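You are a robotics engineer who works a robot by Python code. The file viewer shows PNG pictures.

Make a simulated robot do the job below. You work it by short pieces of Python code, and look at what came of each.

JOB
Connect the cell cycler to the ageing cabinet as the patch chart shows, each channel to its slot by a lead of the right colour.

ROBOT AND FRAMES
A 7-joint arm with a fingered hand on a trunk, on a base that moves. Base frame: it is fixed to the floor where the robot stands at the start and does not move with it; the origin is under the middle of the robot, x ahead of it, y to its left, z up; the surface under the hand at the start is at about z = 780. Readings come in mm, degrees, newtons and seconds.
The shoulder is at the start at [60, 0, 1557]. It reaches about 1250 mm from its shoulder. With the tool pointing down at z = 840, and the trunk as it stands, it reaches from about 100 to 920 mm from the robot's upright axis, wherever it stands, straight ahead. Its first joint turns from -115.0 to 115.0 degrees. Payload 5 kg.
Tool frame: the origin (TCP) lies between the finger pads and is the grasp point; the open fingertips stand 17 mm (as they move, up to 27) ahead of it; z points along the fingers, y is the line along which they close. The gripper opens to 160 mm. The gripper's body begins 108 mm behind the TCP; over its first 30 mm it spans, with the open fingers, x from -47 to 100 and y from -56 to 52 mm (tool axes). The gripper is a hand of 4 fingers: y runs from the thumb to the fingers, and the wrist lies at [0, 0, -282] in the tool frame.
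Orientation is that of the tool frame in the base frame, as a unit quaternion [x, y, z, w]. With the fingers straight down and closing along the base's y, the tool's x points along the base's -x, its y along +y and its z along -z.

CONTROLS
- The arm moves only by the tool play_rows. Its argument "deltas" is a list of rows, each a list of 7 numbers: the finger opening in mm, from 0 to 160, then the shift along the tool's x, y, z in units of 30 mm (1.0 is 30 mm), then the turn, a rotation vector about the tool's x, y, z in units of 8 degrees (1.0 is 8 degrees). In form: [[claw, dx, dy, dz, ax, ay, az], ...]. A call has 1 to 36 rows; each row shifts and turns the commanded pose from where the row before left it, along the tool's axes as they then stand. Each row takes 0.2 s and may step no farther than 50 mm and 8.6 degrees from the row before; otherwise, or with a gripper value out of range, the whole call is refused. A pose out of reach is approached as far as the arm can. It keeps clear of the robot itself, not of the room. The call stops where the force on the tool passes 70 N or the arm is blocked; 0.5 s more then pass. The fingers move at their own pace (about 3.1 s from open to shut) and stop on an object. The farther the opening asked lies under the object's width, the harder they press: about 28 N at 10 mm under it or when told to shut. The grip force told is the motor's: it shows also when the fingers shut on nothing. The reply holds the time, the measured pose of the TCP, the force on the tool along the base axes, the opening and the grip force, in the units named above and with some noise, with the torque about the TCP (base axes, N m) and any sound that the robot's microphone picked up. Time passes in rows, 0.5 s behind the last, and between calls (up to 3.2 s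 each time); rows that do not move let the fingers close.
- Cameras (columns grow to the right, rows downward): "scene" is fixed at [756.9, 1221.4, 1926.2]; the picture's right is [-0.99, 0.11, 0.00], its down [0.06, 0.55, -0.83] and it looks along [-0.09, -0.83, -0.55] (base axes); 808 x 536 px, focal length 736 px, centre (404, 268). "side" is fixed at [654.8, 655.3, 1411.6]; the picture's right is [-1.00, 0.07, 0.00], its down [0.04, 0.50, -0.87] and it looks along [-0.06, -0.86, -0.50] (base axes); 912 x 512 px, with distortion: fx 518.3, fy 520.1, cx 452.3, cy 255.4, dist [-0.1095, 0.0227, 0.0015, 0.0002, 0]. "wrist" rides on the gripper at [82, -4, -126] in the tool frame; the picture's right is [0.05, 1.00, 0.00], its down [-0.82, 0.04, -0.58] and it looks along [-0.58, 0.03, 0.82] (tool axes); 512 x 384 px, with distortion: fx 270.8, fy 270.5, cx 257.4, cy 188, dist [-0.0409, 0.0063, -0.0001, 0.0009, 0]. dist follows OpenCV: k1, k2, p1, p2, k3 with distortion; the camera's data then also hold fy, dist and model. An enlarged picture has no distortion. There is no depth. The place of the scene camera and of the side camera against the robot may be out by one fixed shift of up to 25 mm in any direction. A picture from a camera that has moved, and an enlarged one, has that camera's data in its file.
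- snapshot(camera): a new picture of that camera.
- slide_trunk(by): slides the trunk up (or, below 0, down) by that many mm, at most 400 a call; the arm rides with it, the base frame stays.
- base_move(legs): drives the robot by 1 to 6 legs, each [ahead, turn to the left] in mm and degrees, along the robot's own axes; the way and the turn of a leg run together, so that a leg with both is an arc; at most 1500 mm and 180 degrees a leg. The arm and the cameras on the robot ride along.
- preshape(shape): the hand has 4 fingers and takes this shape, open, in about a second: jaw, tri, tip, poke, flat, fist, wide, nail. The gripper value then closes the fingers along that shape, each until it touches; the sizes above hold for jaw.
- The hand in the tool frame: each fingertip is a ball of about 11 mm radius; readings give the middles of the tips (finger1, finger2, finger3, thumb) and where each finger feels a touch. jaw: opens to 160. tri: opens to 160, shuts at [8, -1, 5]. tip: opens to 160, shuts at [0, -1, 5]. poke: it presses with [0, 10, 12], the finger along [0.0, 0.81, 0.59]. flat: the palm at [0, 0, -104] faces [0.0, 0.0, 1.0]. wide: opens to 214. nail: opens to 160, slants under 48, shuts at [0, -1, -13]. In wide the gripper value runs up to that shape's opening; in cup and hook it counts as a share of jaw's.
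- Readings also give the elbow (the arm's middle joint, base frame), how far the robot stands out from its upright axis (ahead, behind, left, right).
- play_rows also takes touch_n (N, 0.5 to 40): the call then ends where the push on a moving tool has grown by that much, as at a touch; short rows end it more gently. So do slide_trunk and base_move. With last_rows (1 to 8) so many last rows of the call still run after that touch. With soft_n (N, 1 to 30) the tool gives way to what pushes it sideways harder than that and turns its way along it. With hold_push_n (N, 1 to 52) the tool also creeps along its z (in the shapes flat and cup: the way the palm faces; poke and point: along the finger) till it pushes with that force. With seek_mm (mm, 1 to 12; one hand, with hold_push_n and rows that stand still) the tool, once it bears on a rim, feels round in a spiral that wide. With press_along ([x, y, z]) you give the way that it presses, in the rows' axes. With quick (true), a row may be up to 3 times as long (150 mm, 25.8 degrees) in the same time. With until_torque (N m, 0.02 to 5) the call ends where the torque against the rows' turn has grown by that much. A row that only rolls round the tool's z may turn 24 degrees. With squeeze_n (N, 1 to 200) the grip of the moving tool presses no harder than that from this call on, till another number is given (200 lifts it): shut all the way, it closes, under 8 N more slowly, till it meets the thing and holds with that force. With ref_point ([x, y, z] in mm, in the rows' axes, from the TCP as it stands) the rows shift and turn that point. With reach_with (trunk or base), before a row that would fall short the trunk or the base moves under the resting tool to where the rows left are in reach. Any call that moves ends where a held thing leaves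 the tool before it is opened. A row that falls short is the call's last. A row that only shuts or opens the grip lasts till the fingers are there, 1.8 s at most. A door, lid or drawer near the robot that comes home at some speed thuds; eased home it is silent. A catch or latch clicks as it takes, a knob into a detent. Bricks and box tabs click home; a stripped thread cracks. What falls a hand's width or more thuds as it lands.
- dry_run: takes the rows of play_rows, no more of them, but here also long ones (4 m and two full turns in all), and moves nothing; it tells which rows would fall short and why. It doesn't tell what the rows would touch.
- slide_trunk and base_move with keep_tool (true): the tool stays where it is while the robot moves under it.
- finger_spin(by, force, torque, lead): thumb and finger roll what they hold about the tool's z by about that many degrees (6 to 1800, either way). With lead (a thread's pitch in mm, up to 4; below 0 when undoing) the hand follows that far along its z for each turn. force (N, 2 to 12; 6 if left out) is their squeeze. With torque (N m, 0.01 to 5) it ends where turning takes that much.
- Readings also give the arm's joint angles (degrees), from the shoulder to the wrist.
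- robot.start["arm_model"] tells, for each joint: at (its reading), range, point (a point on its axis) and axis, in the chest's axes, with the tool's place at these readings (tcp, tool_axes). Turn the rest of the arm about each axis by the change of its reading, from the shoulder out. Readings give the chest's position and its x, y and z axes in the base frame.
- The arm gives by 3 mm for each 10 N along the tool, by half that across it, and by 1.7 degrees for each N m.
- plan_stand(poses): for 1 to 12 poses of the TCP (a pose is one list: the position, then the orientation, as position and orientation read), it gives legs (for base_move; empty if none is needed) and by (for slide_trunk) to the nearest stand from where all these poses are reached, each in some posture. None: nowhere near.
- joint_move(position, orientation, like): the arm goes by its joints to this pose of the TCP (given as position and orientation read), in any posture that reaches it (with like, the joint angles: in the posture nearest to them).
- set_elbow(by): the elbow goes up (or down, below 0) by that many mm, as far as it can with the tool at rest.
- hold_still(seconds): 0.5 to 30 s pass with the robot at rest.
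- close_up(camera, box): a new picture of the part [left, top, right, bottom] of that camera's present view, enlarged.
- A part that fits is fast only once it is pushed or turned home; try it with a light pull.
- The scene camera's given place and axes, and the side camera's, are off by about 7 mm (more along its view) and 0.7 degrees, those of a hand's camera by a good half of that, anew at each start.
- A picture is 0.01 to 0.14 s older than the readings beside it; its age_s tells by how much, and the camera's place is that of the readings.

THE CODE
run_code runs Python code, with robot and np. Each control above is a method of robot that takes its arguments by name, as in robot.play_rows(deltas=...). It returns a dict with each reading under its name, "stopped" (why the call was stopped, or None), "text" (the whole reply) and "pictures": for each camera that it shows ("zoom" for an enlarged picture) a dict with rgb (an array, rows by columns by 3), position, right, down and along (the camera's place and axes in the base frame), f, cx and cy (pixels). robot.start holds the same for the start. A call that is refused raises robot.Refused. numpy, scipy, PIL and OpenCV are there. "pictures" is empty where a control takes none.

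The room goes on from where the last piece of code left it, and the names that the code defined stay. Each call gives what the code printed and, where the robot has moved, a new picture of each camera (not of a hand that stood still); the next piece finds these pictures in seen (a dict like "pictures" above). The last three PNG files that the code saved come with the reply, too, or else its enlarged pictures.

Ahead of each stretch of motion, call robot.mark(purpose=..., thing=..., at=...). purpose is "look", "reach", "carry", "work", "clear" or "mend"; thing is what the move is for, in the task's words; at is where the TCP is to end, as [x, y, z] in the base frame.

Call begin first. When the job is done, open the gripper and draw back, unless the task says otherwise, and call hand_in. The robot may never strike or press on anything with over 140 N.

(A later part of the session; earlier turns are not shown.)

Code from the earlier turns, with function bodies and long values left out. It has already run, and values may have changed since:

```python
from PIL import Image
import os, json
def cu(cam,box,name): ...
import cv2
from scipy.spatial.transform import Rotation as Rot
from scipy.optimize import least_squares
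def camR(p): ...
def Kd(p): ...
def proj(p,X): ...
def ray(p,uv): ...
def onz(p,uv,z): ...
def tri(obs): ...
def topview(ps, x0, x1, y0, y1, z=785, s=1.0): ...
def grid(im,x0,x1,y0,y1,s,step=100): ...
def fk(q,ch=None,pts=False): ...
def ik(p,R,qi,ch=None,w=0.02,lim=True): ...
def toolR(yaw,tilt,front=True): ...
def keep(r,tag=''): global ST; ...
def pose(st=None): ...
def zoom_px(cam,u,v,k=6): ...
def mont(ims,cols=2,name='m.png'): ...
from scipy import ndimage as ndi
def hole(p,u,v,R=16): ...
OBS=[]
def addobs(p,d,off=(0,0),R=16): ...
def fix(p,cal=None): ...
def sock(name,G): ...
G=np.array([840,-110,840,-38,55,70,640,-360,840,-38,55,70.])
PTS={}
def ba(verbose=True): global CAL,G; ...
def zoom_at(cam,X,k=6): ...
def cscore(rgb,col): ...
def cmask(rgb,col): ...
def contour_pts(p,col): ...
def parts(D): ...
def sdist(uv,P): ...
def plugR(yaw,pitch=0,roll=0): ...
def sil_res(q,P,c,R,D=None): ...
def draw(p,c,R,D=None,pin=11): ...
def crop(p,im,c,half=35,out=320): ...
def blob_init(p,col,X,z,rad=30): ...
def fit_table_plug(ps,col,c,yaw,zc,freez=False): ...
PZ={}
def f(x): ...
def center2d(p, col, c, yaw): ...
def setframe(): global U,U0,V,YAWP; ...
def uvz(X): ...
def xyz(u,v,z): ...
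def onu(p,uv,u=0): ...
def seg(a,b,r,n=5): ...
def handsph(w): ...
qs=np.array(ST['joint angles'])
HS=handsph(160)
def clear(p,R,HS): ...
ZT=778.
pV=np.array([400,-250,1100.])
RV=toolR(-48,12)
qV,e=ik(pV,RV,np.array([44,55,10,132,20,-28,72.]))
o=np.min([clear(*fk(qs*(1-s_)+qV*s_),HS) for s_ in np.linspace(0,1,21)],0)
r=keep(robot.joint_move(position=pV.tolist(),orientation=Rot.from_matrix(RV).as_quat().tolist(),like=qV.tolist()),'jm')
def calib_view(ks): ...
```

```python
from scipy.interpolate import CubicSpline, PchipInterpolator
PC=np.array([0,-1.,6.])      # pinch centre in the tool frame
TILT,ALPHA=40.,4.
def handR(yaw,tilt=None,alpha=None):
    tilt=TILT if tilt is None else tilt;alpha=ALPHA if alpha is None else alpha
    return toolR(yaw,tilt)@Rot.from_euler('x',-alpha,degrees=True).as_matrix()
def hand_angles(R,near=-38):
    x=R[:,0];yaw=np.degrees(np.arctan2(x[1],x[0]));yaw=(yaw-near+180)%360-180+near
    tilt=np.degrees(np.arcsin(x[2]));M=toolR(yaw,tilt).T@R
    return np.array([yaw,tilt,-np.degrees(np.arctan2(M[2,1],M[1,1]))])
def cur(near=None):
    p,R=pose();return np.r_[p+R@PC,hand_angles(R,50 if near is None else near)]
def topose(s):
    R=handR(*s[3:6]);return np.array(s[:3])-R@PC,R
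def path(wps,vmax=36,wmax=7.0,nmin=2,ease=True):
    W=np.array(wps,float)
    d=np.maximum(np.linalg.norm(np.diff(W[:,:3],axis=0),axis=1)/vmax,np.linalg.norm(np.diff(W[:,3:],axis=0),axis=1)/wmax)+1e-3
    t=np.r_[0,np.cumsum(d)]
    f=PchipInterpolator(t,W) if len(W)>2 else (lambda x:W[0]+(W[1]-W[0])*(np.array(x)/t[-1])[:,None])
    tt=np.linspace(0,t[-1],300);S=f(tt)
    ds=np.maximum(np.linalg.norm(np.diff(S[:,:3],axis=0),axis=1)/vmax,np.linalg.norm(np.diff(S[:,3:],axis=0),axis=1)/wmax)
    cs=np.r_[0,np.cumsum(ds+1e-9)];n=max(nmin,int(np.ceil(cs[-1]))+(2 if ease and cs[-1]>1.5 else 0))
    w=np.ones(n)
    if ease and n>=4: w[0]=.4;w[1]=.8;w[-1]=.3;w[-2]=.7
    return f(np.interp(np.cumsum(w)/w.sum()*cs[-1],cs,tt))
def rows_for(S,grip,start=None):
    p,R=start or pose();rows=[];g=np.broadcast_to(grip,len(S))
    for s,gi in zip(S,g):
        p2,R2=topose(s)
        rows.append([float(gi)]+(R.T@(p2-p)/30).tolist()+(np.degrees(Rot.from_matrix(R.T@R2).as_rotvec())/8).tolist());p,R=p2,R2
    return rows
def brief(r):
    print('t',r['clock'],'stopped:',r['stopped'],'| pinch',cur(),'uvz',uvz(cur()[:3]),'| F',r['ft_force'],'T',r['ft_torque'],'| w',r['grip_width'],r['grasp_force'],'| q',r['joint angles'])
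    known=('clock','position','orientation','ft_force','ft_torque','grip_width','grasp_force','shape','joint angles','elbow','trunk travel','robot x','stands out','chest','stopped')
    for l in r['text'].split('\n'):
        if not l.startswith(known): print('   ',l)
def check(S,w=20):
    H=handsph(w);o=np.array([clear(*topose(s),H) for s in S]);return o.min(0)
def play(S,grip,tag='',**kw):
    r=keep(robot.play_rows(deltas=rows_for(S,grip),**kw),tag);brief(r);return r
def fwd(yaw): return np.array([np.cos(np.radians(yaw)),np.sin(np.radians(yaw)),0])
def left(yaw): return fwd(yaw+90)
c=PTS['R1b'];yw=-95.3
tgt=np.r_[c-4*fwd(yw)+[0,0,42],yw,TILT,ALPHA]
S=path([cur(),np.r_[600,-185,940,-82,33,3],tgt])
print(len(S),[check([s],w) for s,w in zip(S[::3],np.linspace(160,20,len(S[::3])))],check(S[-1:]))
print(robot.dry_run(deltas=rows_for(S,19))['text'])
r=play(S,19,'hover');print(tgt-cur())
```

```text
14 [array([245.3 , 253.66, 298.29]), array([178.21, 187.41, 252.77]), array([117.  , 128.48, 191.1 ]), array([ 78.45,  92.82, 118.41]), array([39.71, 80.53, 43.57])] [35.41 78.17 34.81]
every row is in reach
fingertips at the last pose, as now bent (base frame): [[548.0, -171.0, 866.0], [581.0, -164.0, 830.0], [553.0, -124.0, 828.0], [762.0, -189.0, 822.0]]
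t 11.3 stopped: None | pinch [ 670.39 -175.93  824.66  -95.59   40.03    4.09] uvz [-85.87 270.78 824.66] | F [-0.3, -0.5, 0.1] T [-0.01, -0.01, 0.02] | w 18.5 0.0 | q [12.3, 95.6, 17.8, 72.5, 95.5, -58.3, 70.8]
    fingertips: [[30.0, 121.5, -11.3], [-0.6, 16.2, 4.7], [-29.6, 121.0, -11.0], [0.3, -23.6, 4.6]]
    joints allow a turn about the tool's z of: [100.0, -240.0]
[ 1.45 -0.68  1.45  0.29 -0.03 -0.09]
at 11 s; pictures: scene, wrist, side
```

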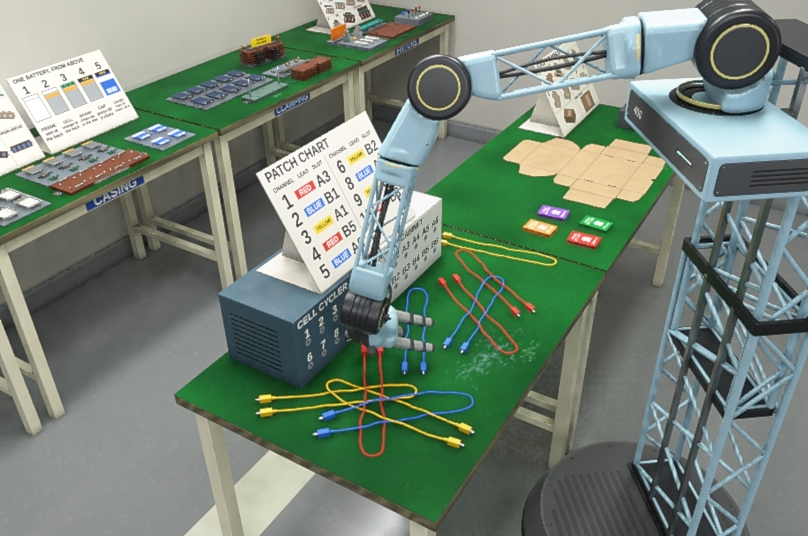

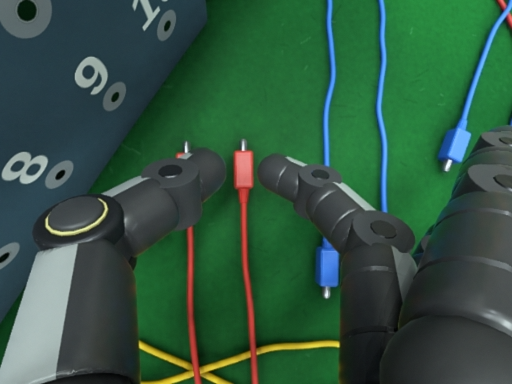

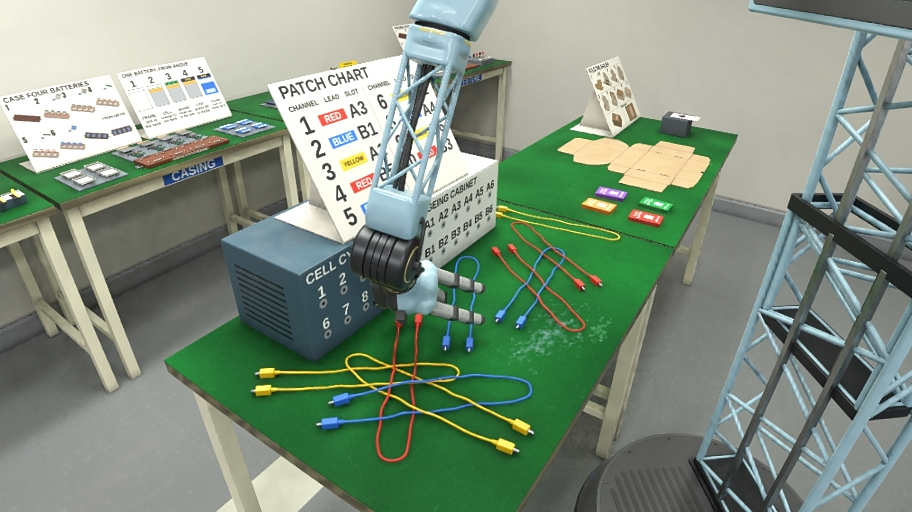

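```python
def ringfit(p,name,X=None):
    # hole centre by rectifying the panel plane around the socket
    q=fix(p);X=sock(name,G) if X is None else X
    s=10;n=12*s;a=(np.arange(2*n+1)-n)/s
    VV,ZZ=np.meshgrid(-a,-a)
    P=X+VV.reshape(-1,1)*V+ZZ.reshape(-1,1)*np.array([0,0,1.])
    uv=proj(q,P).astype(np.float32).reshape(2*n+1,2*n+1,2)
    im=cv2.remap(p['rgb'],uv[...,0],uv[...,1],cv2.INTER_LINEAR,borderMode=cv2.BORDER_REPLICATE)
    g=ndi.gaussian_filter(im.astype(float).mean(2),1.5)
    rr=np.hypot(VV,ZZ);k=(((rr>3.6)&(rr<6)).astype(float));k/=k.sum();k2=(rr<2.6).astype(float);k=k-k2/k2.sum()
    c=cv2.filter2D(g,-1,k[n-65:n+66,n-65:n+66]);c[rr>8]=-999
    iy,ix=np.unravel_index(np.argmax(c),c.shape);cx,cy=float(ix),float(iy)
    th=np.linspace(0,2*np.pi,48,endpoint=False);rad=np.arange(15,50,.5)
    for it in range(2):
        pr=ndi.map_coordinates(g,[cy+np.outer(np.sin(th),rad),cx+np.outer(np.cos(th),rad)],order=1)
        e=rad[np.argmax(np.gradient(pr,axis=1),1)];E=np.c_[cx+e*np.cos(th),cy+e*np.sin(th)]
        sol=least_squares(lambda x:np.hypot(*(E-x[:2]).T)-x[2],[cx,cy,30],loss='cauchy',f_scale=1.);cx,cy,r_=sol.x
    Xs=X-V*(cx-n)/s-np.array([0,0,1.])*(cy-n)/s
    cv2.circle(im,(int(round(cx)),int(round(cy))),int(r_),(255,0,255),1)
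    return proj(q,Xs)[0],Xs,r_/s,np.median(np.abs(sol.fun))/s,im
def sock_view(names,add=True):
    ims=[]
    for n in names:
        p=zoom_at('wrist',sock(n,G),4);uv,Xs,r_,e,im=ringfit(p,n)
        print(n,uvz(Xs)-uvz(sock(n,G)),'r',round(r_,2),'e',round(e,2));ims.append(im)
        if add and e<0.15: OBS.append((p,n,uv))
    return ims
ims=sock_view(['8','9','10','4'])
mont(ims,4,'m2.png')
calib_view(['R1b','B2a','B3a'])
ba(False);setframe()
tp,tR=pose();tips=np.array(ST['fingertips'])@tR.T+tp
p=zoom_at('wrist',(tips[1]+tips[3])/2,3);q=fix(p);im=p['rgb'].copy()
for t in tips[[1,3]]:
    u,v=proj(q,t)[0];cv2.circle(im,(int(u),int(v)),int(11*q['f']/((t-q['position'])@q['along'])),(255,255,255),1)
Image.fromarray(cv2.resize(im,None,fx=2,fy=2)).save('m3.png')
```

```text
8 [ 0.   -2.24  1.9 ] r 3.28 e 0.03
9 [ 0.   -2.69  2.13] r 3.28 e 0.03
10 [ 0.   -2.96  2.38] r 3.27 e 0.03
4 [ 0.   -2.72  2.55] r 3.3 e 0.01
R1b [-2.44 -2.32  0.  ]
B2a [-2.9  -2.58  0.  ]
B3a [-4.66 -3.4   0.  ]
G [ 833.66  -99.74  825.83  -37.57   52.14   68.09  638.48 -354.    825.39  -37.62   52.21   68.16] 
 sd [1.38 1.5  1.34 0.13 0.14 0.24 0.76 0.89 1.18 0.11 0.13 0.22]
{'side': array([-5.  , -8.34, -5.79, -0.11, -0.02, -0.46]), 'scene': array([  3.74, -11.45,   7.17,   0.44,  -0.42,   0.49]), 'wrist': array([ 4.16,  1.31, -0.11, -0.34,  0.73,  0.11])} 
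 sd wrist [0.97 1.11 1.68 0.06 0.05 0.13]
{'R3a': array([ 307.66, -290.24,  790.13]), 'R3b': array([ 264.98, -303.04,  789.81]), 'R2a': array([ 474.31, -448.17,  790.1 ]), 'R2b': array([ 432.23, -460.59,  789.97]), 'B3a': array([ 502.28, -184.63,  790.29]), 'R1a': array([ 706.91, -183.17,  789.89]), 'R1b': array([ 668.25, -180.77,  790.19]), 'B2a': array([ 616.55, -106.79,  790.55]), 'B2b': array([ 572.91, -100.27,  790.51]), 'B3b': array([ 463.95, -161.87,  790.28])} {}
at 11 s; pictures: m2.png, m.png, m3.png
```

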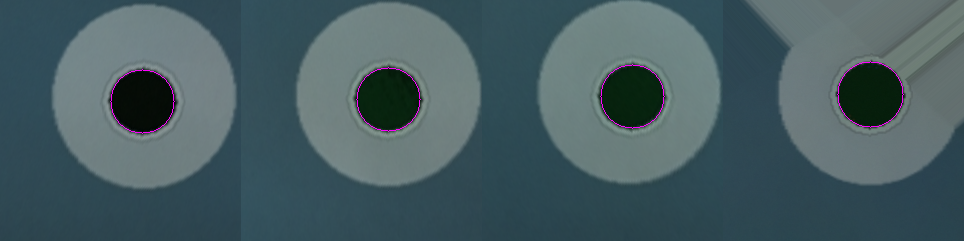

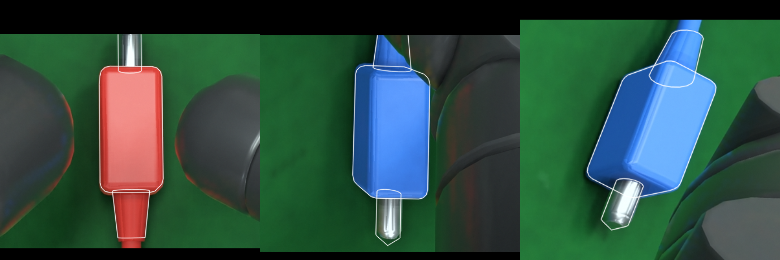

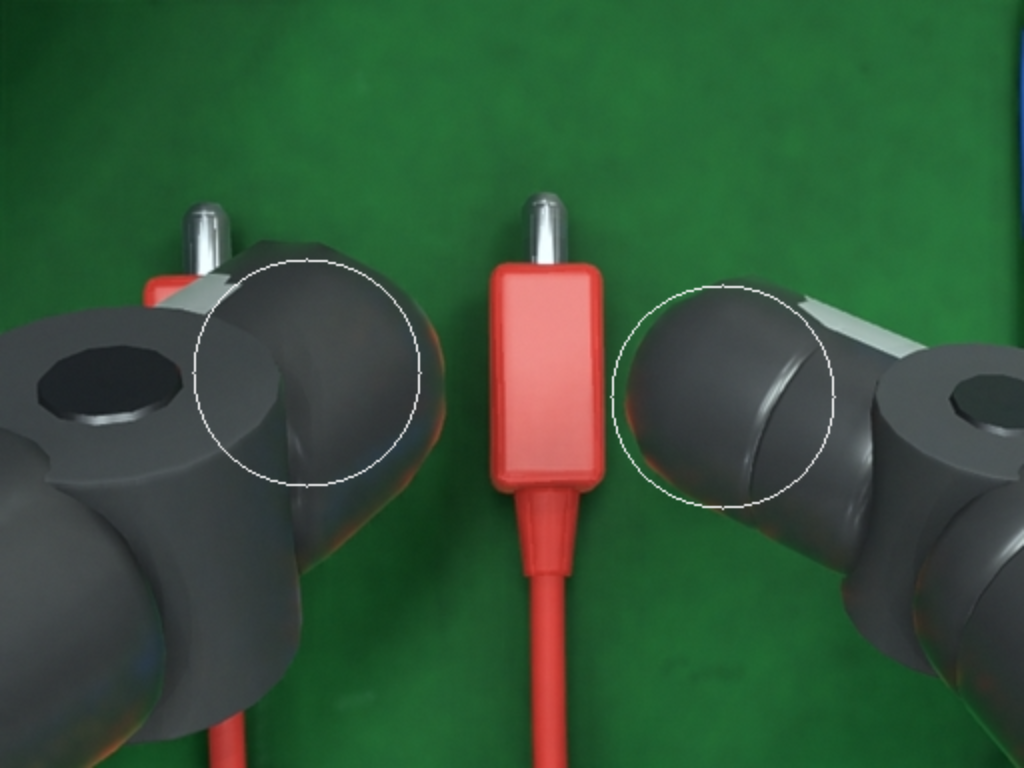

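```python
TILT,ALPHA,PSI=33.,0.,5.5
PC=np.array([0,-1.4,4.7]);ZC=790.2;ZT=ZC-6.5
def meas_plug(col,c,yaw,cams=('wrist',),init=True,k=None):
    c=np.array([c[0],c[1],ZC]);ps=[zoom_at(cm,c,(k or 4) if cm=='wrist' else 6) for cm in cams]
    if init:c=blob_init(ps[0],col,c,ZC)
    c,y,m,Ps=fit_table_plug(ps,col,c,yaw,ZC)
    print('plug',c,round(y,1),'res',round(m,2),'uvz',uvz(c))
    return c,y,[crop(p,draw(p,c,plugR(y)),c,40,400) for p in ps]
c,yw,ims=meas_plug('R',PTS['R1b'],-95.3)
GB=6.0
g=c-GB*fwd(yw)
tgt=np.r_[(g-11*fwd(yw))[:2],ZT+13+4,yw-PSI,TILT,ALPHA]
S=path([cur(),tgt],vmax=12,wmax=4);print(len(S),check(S))
r=play(S,19,'down');print(tgt-cur())
Image.fromarray(zoom_at('wrist',c,3)['rgb']).save('m.png')
```

```text
plug [ 668.23 -180.52  790.2 ] -95.0 res 0.02 uvz [-82.03 264.64 790.2 ]
5 [34.17 77.14  3.07]
t 12.7 stopped: None | pinch [ 670.19 -164.89  801.77 -100.33   33.37    0.29] uvz [-90.01 278.22 801.77] | F [0.8, 0.3, 0.8] T [-0.02, -0.03, 0.0] | w 19.6 0.0 | q [14.8, 96.0, 18.8, 73.8, 93.5, -51.8, 74.6]
    fingertips: [[30.2, 119.9, -11.8], [0.4, 19.6, 5.9], [-29.2, 125.2, -15.0], [0.7, -21.6, 4.6]]
    joints allow a turn about the tool's z of: [100.0, -240.0]
[-0.47  1.3  -1.07 -0.2  -0.37 -0.29]
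at 13 s; pictures: scene, wrist, side, m.png
```

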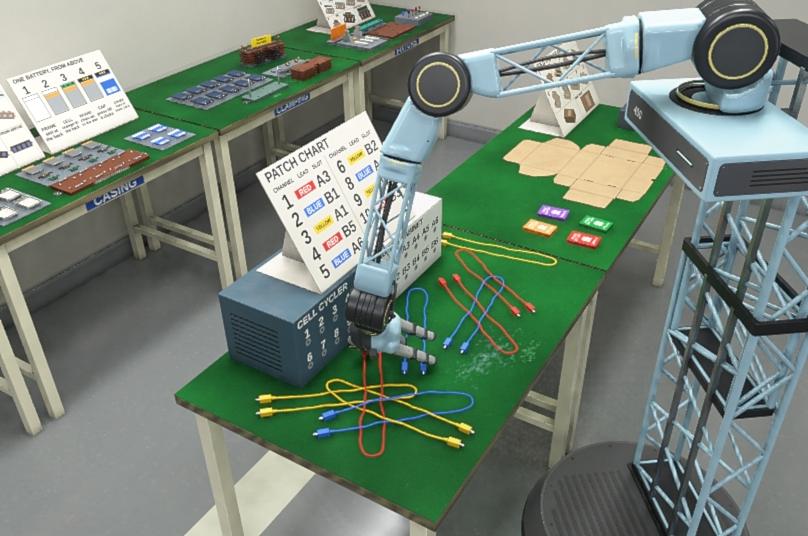

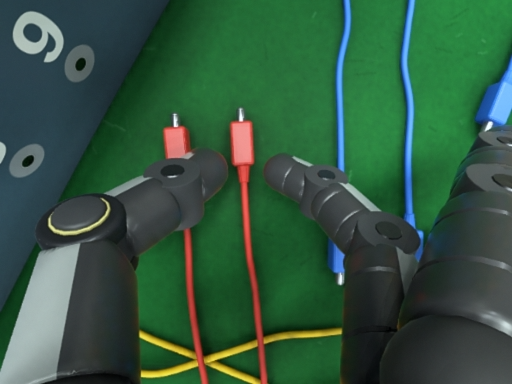

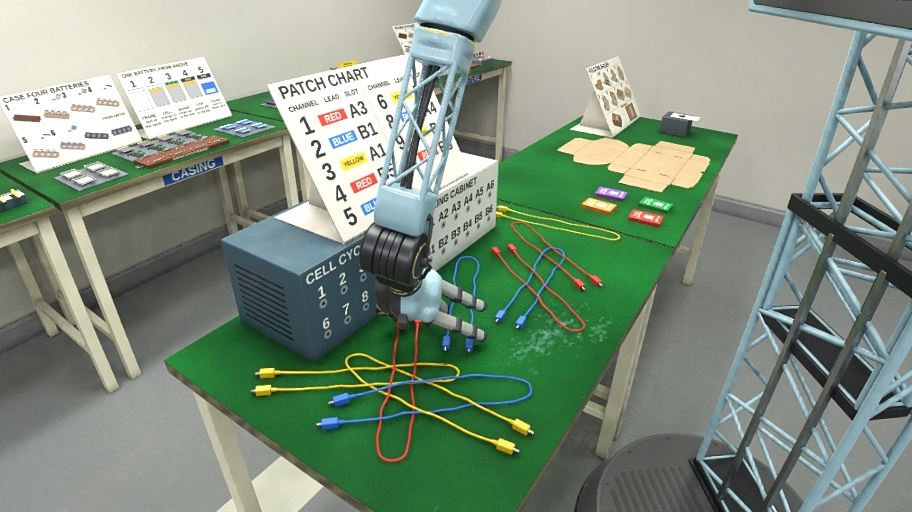

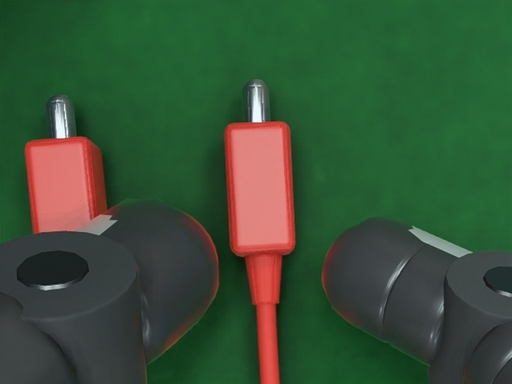

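```python
import re
def dry_tips(row):
    t=robot.dry_run(deltas=[row])['text'];return np.array(json.loads(re.search(r'base frame\): (\[\[.*\]\])',t).group(1)))
tp,tR=pose();tips=np.array(ST['fingertips'])@tR.T+tp
rng=np.random.default_rng(0);E=[]
for i in range(16):
    d=rng.uniform(-1,1,3);E.append(dry_tips([19]+((tR.T@(d+[0,0,2]))/30).tolist()+[0,0,0])-d-[0,0,2]-tips)
print(np.mean(E,0),np.std(E,0))
print(robot.dry_run(deltas=[[19,0,0,0,0,0,0]]))
Image.fromarray(zoom_at('side',np.array([560,-110,795.]))['rgb']).save('m.png')
```

```text
[[-0.73 -0.81 -1.9 ]
 [-0.73  0.22 -1.05]
 [-0.25  0.25 -1.43]
 [ 0.04  0.58 -0.31]] [[0.31 0.25 0.27]
 [0.28 0.28 0.25]
 [0.26 0.31 0.31]
 [0.28 0.25 0.25]]
{'stopped': None, 'text': 'every row is in reach\nfingertips at the last pose, as now bent (base frame): [[547.0, -160.0, 831.0], [649.0, -162.0, 800.0], [552.0, -107.0, 801.0], [690.0, -168.0, 802.0]]', 'every row is in reach': '', 'fingertips at the last pose, as now bent (base frame)': [[547.0, -160.0, 831.0], [649.0, -162.0, 800.0], [552.0, -107.0, 801.0], [690.0, -168.0, 802.0]], 'pictures': {}}
at 13 s; pictures: scene, wrist, side, m.png
```

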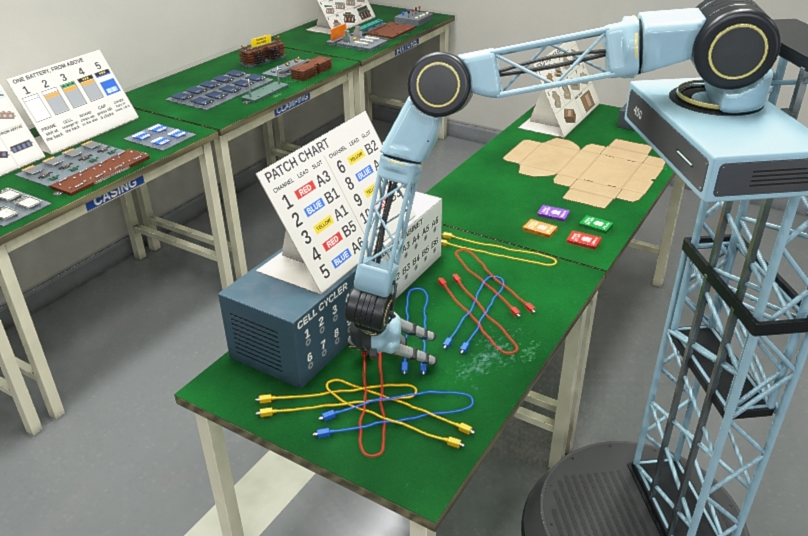

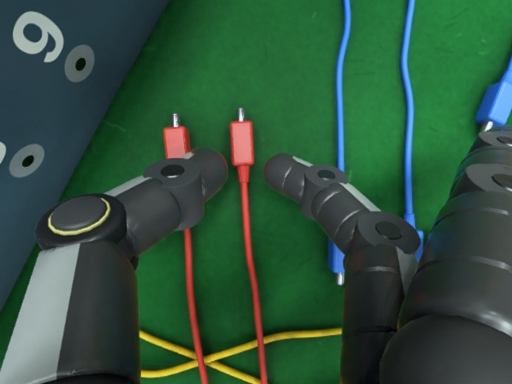

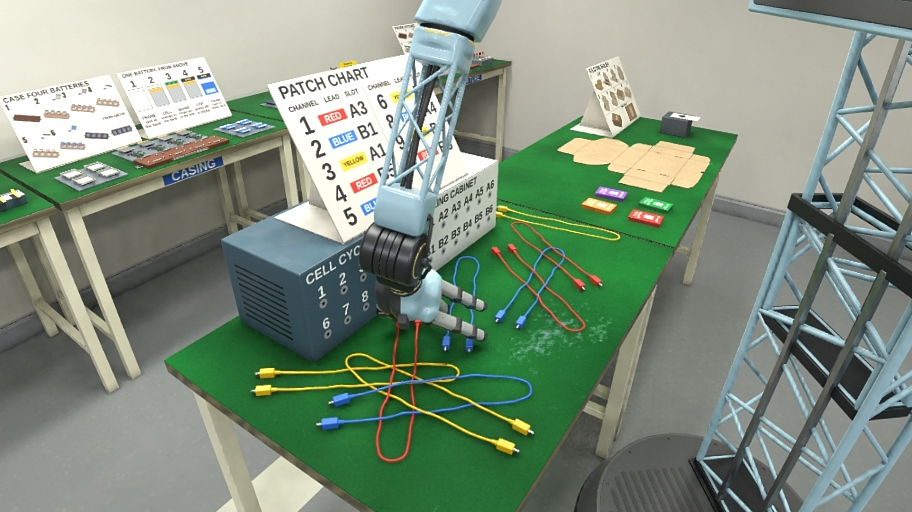

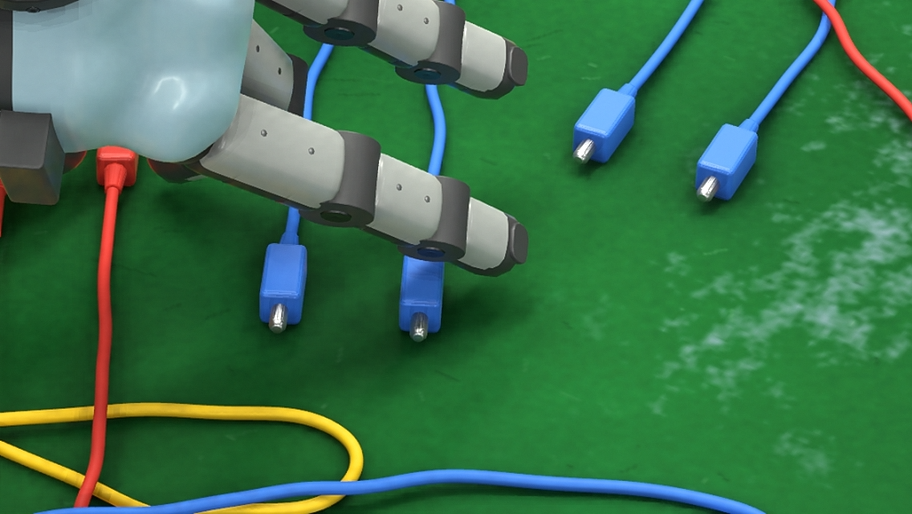

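```python
PC=np.array([0,0.6,5.0])
c,yw,ims=meas_plug('R',c,yw,init=False)
g=c-GB*fwd(yw)
s0=cur()
S=np.array([np.r_[(g-8*fwd(yw))[:2],ZT+13+2,yw-PSI,TILT,ALPHA],np.r_[(g-4*fwd(yw))[:2],ZT+13+1.3,yw-PSI,TILT,ALPHA],np.r_[g[:2],ZT+13+1,yw-PSI,TILT,ALPHA],np.r_[g[:2],ZT+13-0.5,yw-PSI,TILT,ALPHA],np.r_[g[:2],ZT+13-2,yw-PSI,TILT,ALPHA],np.r_[g[:2],ZT+13-3.5,yw-PSI,TILT,ALPHA]])
r=play(S,19,'touch',touch_n=3);print(S[2]-cur())
c2,yw2,ims=meas_plug('R',c,yw,init=False)
Image.fromarray(zoom_at('wrist',c,3)['rgb']).save('m.png')
```

```text
plug [ 667.65 -181.48  790.2 ] -95.2 res 0.03 uvz [-81.9  263.53 790.2 ]
t 14.4 stopped: stopped in row 6: the force on the tool changed by as much as was asked; the commanded pose now lies on the row's line, as far along as the tool got | pinch [ 667.55 -174.95  796.19 -100.6    32.62   -0.4 ] uvz [-85.97 268.64 796.19] | F [-0.3, 1.4, 2.0] T [0.01, -0.04, 0.0] | w 18.8 0.0 | q [15.6, 96.3, 18.3, 73.6, 92.7, -50.5, 74.8]
    fingertips: [[30.2, 119.9, -11.8], [0.4, 19.6, 5.9], [-29.2, 125.2, -15.0], [0.7, -21.6, 4.6]]
    touch: [-, -, -, [-6.4, -25.1, 18.3]]
    joints allow a turn about the tool's z of: [100.0, -240.0]
[ 0.64 -0.56  1.51 -0.06  0.38  0.4 ]
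plug [ 667.86 -180.49  790.2 ] -94.9 res 0.05 uvz [-82.35 264.44 790.2 ]
at 14 s; pictures: scene, wrist, side, m.png
```

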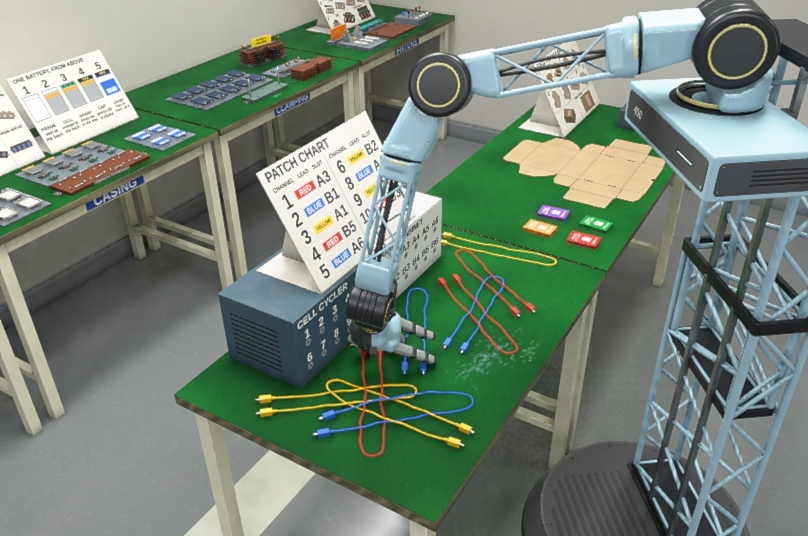

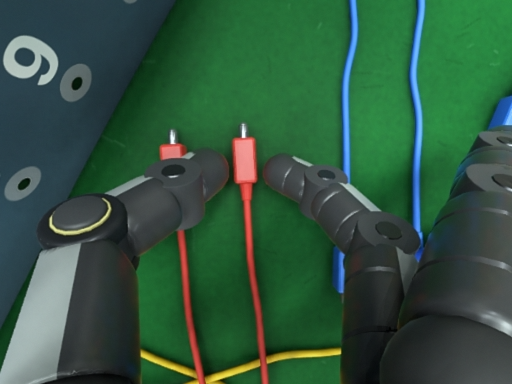

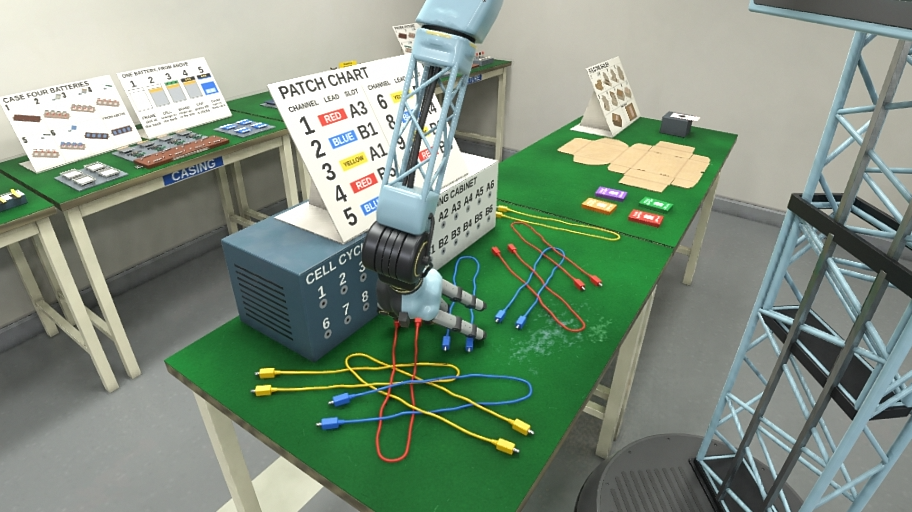

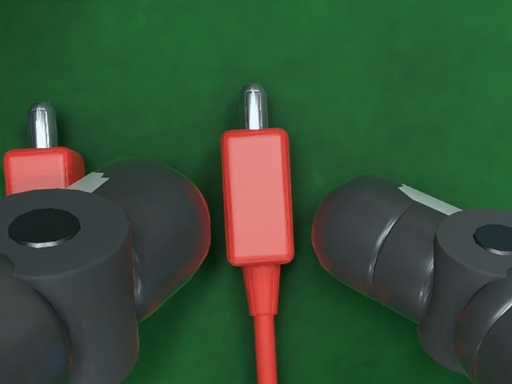

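```python
r=keep(robot.play_rows(deltas=[[0,0,0,0,0,0,0]]*3,squeeze_n=18),'close');brief(r)
p=zoom_at('wrist',c,3);Image.fromarray(cv2.resize(p['rgb'],None,fx=2,fy=2)).save('m.png')
c2,yw2,ims=meas_plug('R',c,yw,init=False)
```

```text
t 16.0 stopped: None | pinch [ 667.42 -175.74  794.69 -100.09   32.59    0.18] uvz [-85.58 267.94 794.69] | F [-2.2, 0.2, 3.0] T [0.2, 0.4, 0.07] | w 8.6 17.8 | q [15.8, 96.3, 18.5, 73.4, 93.1, -50.7, 73.8]
    mean force: [-0.22, -0.02, 2.65]
    fingertips: [[29.6, 104.7, 1.6], [0.4, 12.3, 5.8], [-30.1, 119.3, -9.3], [0.2, -15.8, 4.1]]
    touch: [-, [-1.4, 7.1, 6.2], [-36.2, 109.6, -13.8], [-2.5, -7.6, 8.4]]
    joints allow a turn about the tool's z of: [100.0, -240.0]
plug [ 666.51 -179.37  790.2 ] -95.7 res 0.09 uvz [-84.09 264.51 790.2 ]
at 16 s; pictures: scene, wrist, side, m.png
```

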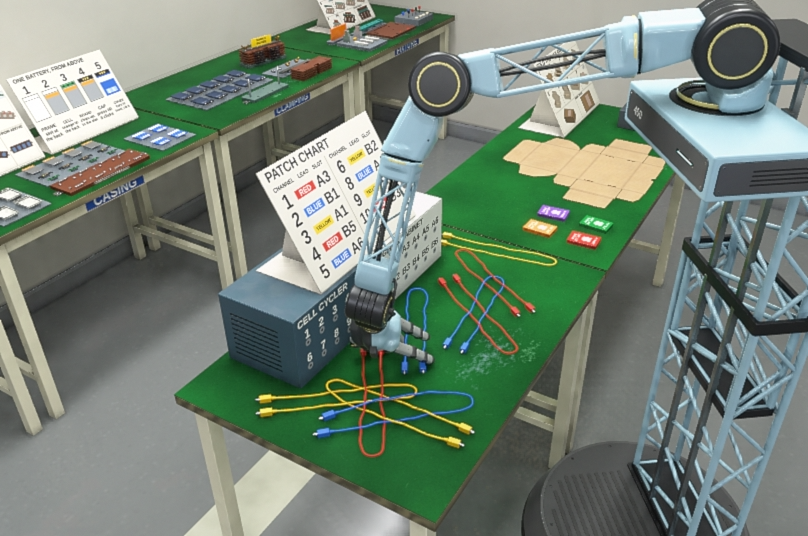

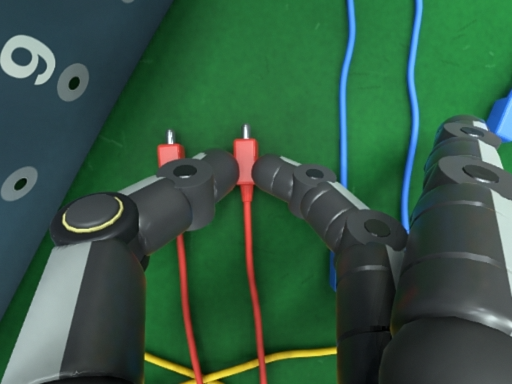

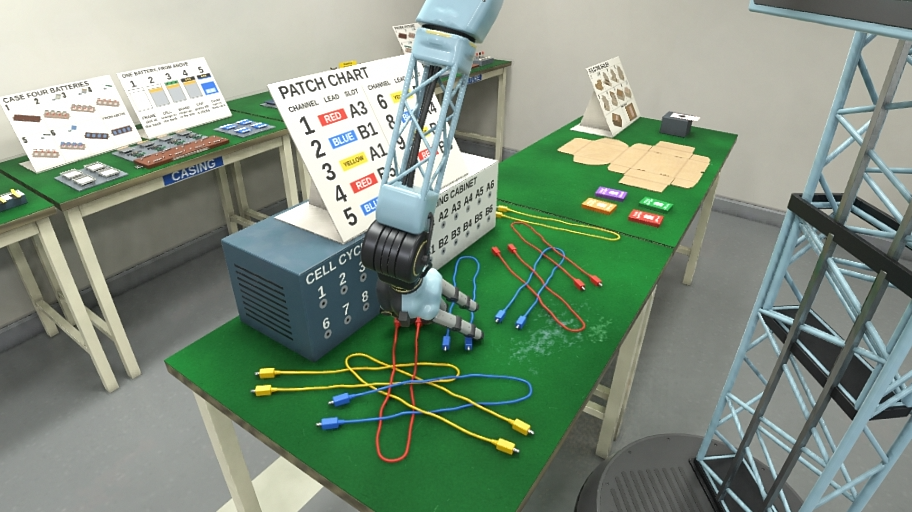

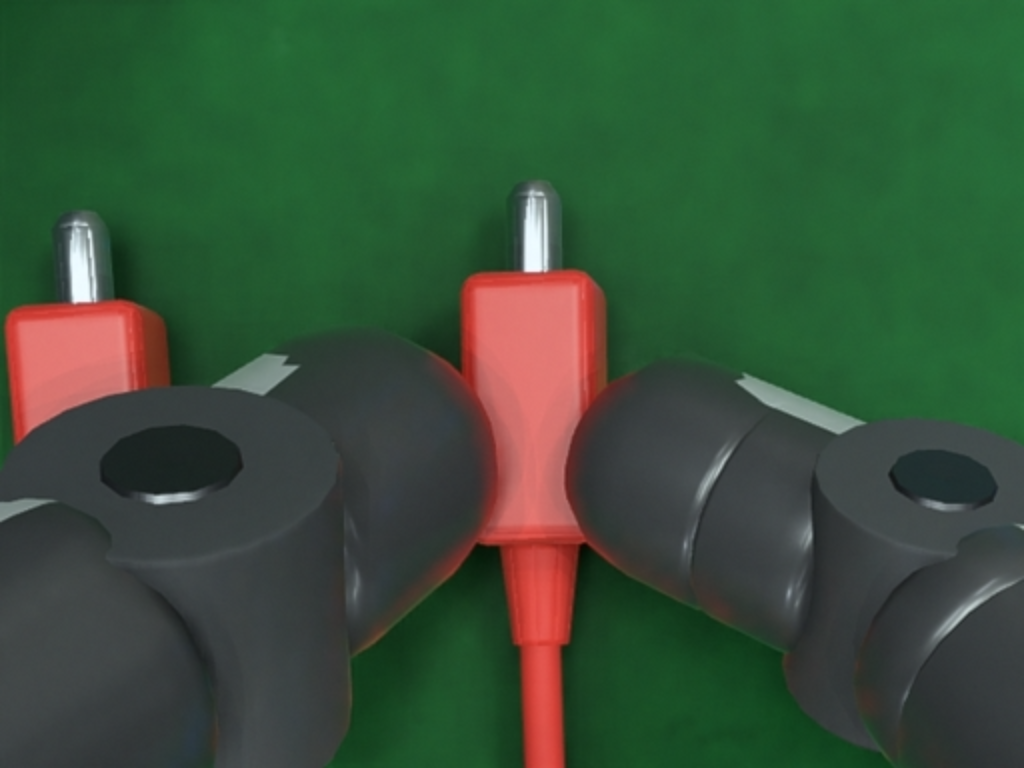

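```python
robot.mark(purpose='carry',thing='red lead plug to slot B3',at=(sock('B3',G)-19*U).tolist())
s0=cur()
S=np.array([s0+np.r_[d*fwd(-110)[:2],h,0,0,0] for d,h in [(0,4),(0,12),(2,22),(6,34),(12,46),(16,52)]])
r=play(S,0,'lift')
pc=cur()[:3]
pw=zoom_at('wrist',pc+8*fwd(-95),3);ps_=zoom_at('side',pc);pc_=zoom_at('scene',pc)
mont([cv2.resize(pw['rgb'],None,fx=1.4,fy=1.4),ps_['rgb'],pc_['rgb']],2,'m.png')
```

```text
t 17.8 stopped: stopped in row 6: the held thing left the tool; the commanded pose is now the measured one | pinch [ 665.16 -186.75  841.18 -100.54   32.56   -0.46] uvz [-80.67 257.84 841.18] | F [-0.9, 0.5, -0.2] T [0.01, 0.02, 0.02] | w 0.2 7.1 | q [17.1, 90.7, 18.1, 80.4, 92.0, -50.4, 76.2]
    fingertips: [[30.9, 124.4, -13.8], [-0.2, 9.7, 6.9], [-29.7, 124.2, -13.5], [-0.1, -12.3, 5.1]]
    joints allow a turn about the tool's z of: [100.0, -240.0]
at 18 s; pictures: scene, wrist, side, m.png
```

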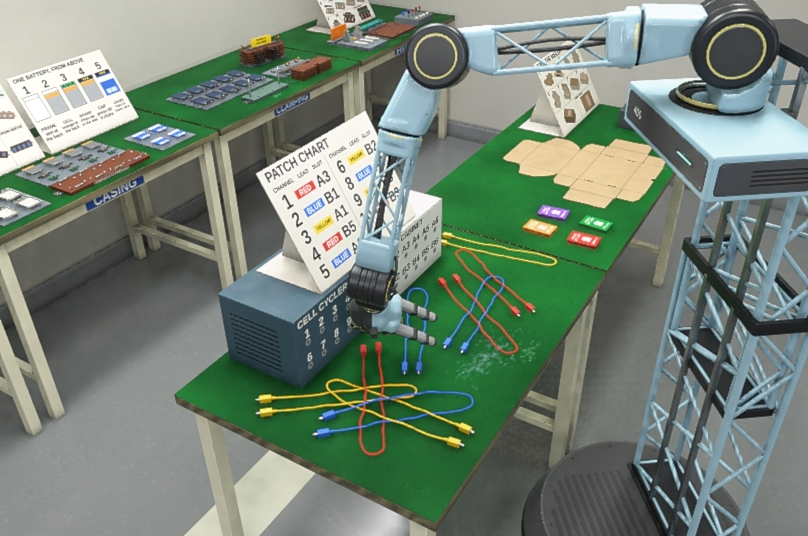

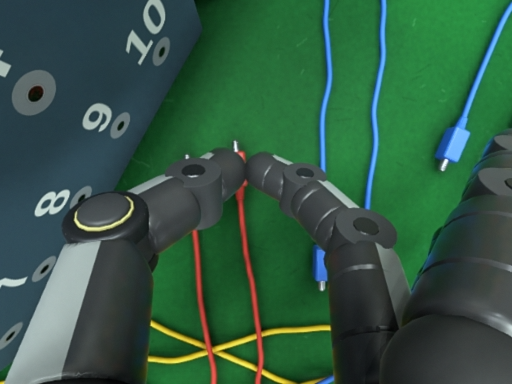

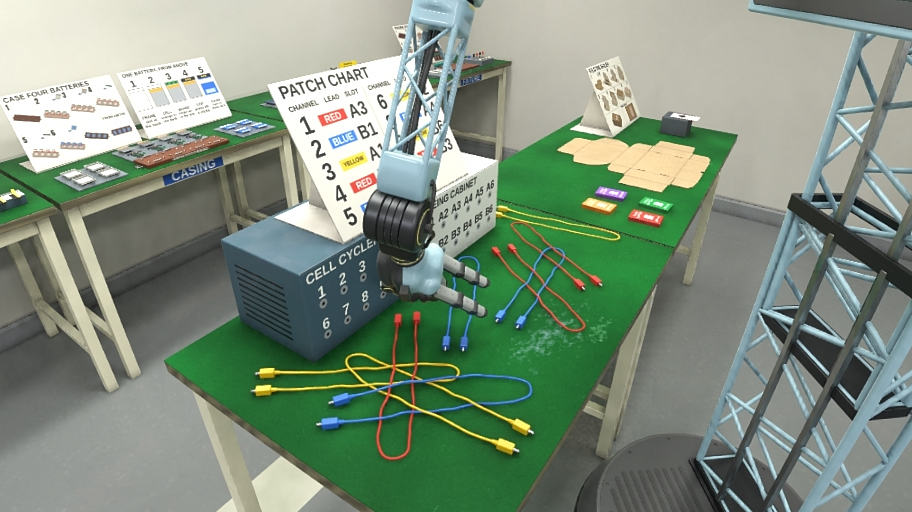

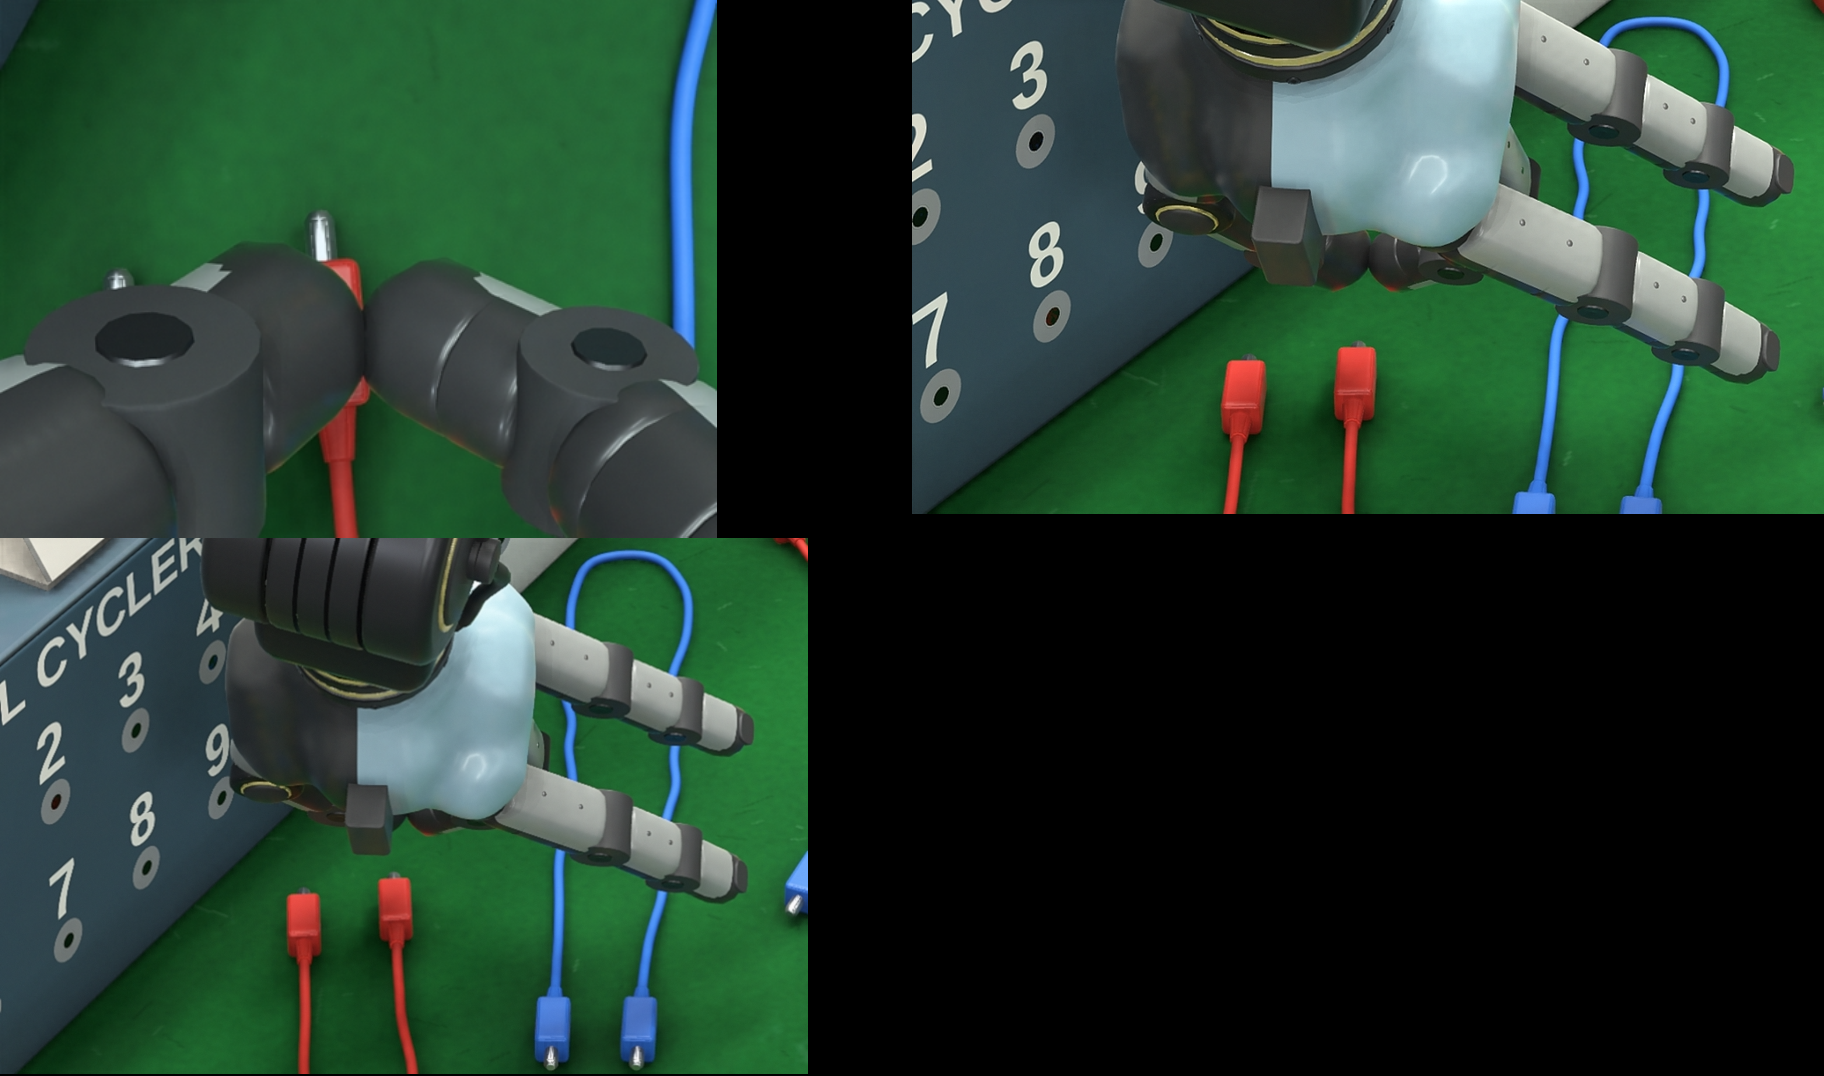

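```python
robot.mark(purpose='mend',thing='red lead plug that slipped out',at=[630,-160,850])
s0=cur();tgt=s0.copy();tgt[:3]+=-42*U+[0,0,10]
S=path([s0,tgt],vmax=16);print(check(S[-1:],160))
r=play(S,30,'back',squeeze_n=200)
r=keep(robot.preshape(shape='nail'),'nail');brief(r)
s0=cur();tgt=s0.copy();tgt[:3]+=36*U
S=np.array([s0+(tgt-s0)*t for t in np.r_[np.zeros(5),np.linspace(0,1,9)[1:]]])
r=play(S,23,'hover')
pc=cur()[:3]
tp,tR=pose();tips=np.array(ST['fingertips'])@tR.T+tp;pc=(tips[1]+tips[3])/2
pw=zoom_at('wrist',pc,2.5);ps_=zoom_at('side',pc);pc_=zoom_at('scene',pc)
mont([cv2.resize(pw['rgb'],None,fx=1.4,fy=1.4),ps_['rgb'],pc_['rgb']],2,'m.png')
```

```text
[28.27 82.61 53.19]
t 19.3 stopped: None | pinch [ 631.36 -159.15  850.88 -100.54   32.56   -0.46] uvz [-124.29  259.09  850.88] | F [-0.6, 0.5, 0.4] T [0.03, -0.01, 0.02] | w 29.7 0.1 | q [15.6, 88.6, 17.7, 87.1, 89.7, -50.1, 83.0]
    fingertips: [[29.9, 124.4, -15.6], [0.2, 24.6, 7.1], [-30.3, 124.4, -15.0], [0.9, -28.6, 3.7]]
    joints allow a turn about the tool's z of: [90.0, -250.0]
t 20.2 stopped: None | pinch [ 631.56 -159.35  850.48 -100.54   32.56   -0.46] uvz [-124.01  259.05  850.48] | F [0.1, -0.7, 0.5] T [-0.02, -0.02, 0.02] | w 159.5 0.0 | q [15.6, 88.7, 17.8, 87.0, 89.8, -50.2, 82.9]
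    fingertips: [[29.9, 124.4, -15.6], [-0.3, 89.0, 6.9], [-30.3, 124.4, -15.0], [0.3, -88.3, 6.0]]
t 26.1 stopped: None | pinch [ 658.75 -181.94  850.48 -100.38   32.55   -0.24] uvz [-88.68 257.73 850.48] | F [0.1, 0.2, -1.1] T [-0.02, 0.04, 0.0] | w 23.2 0.1 | q [17.0, 89.5, 18.1, 82.4, 91.8, -50.4, 77.3]
    fingertips: [[30.7, 124.9, -15.2], [0.0, 21.8, -11.9], [-29.9, 120.5, -11.7], [0.2, -24.3, -14.2]]
    joints allow a turn about the tool's z of: [130.0, -250.0]
at 26 s; pictures: scene, wrist, side, m.png
```

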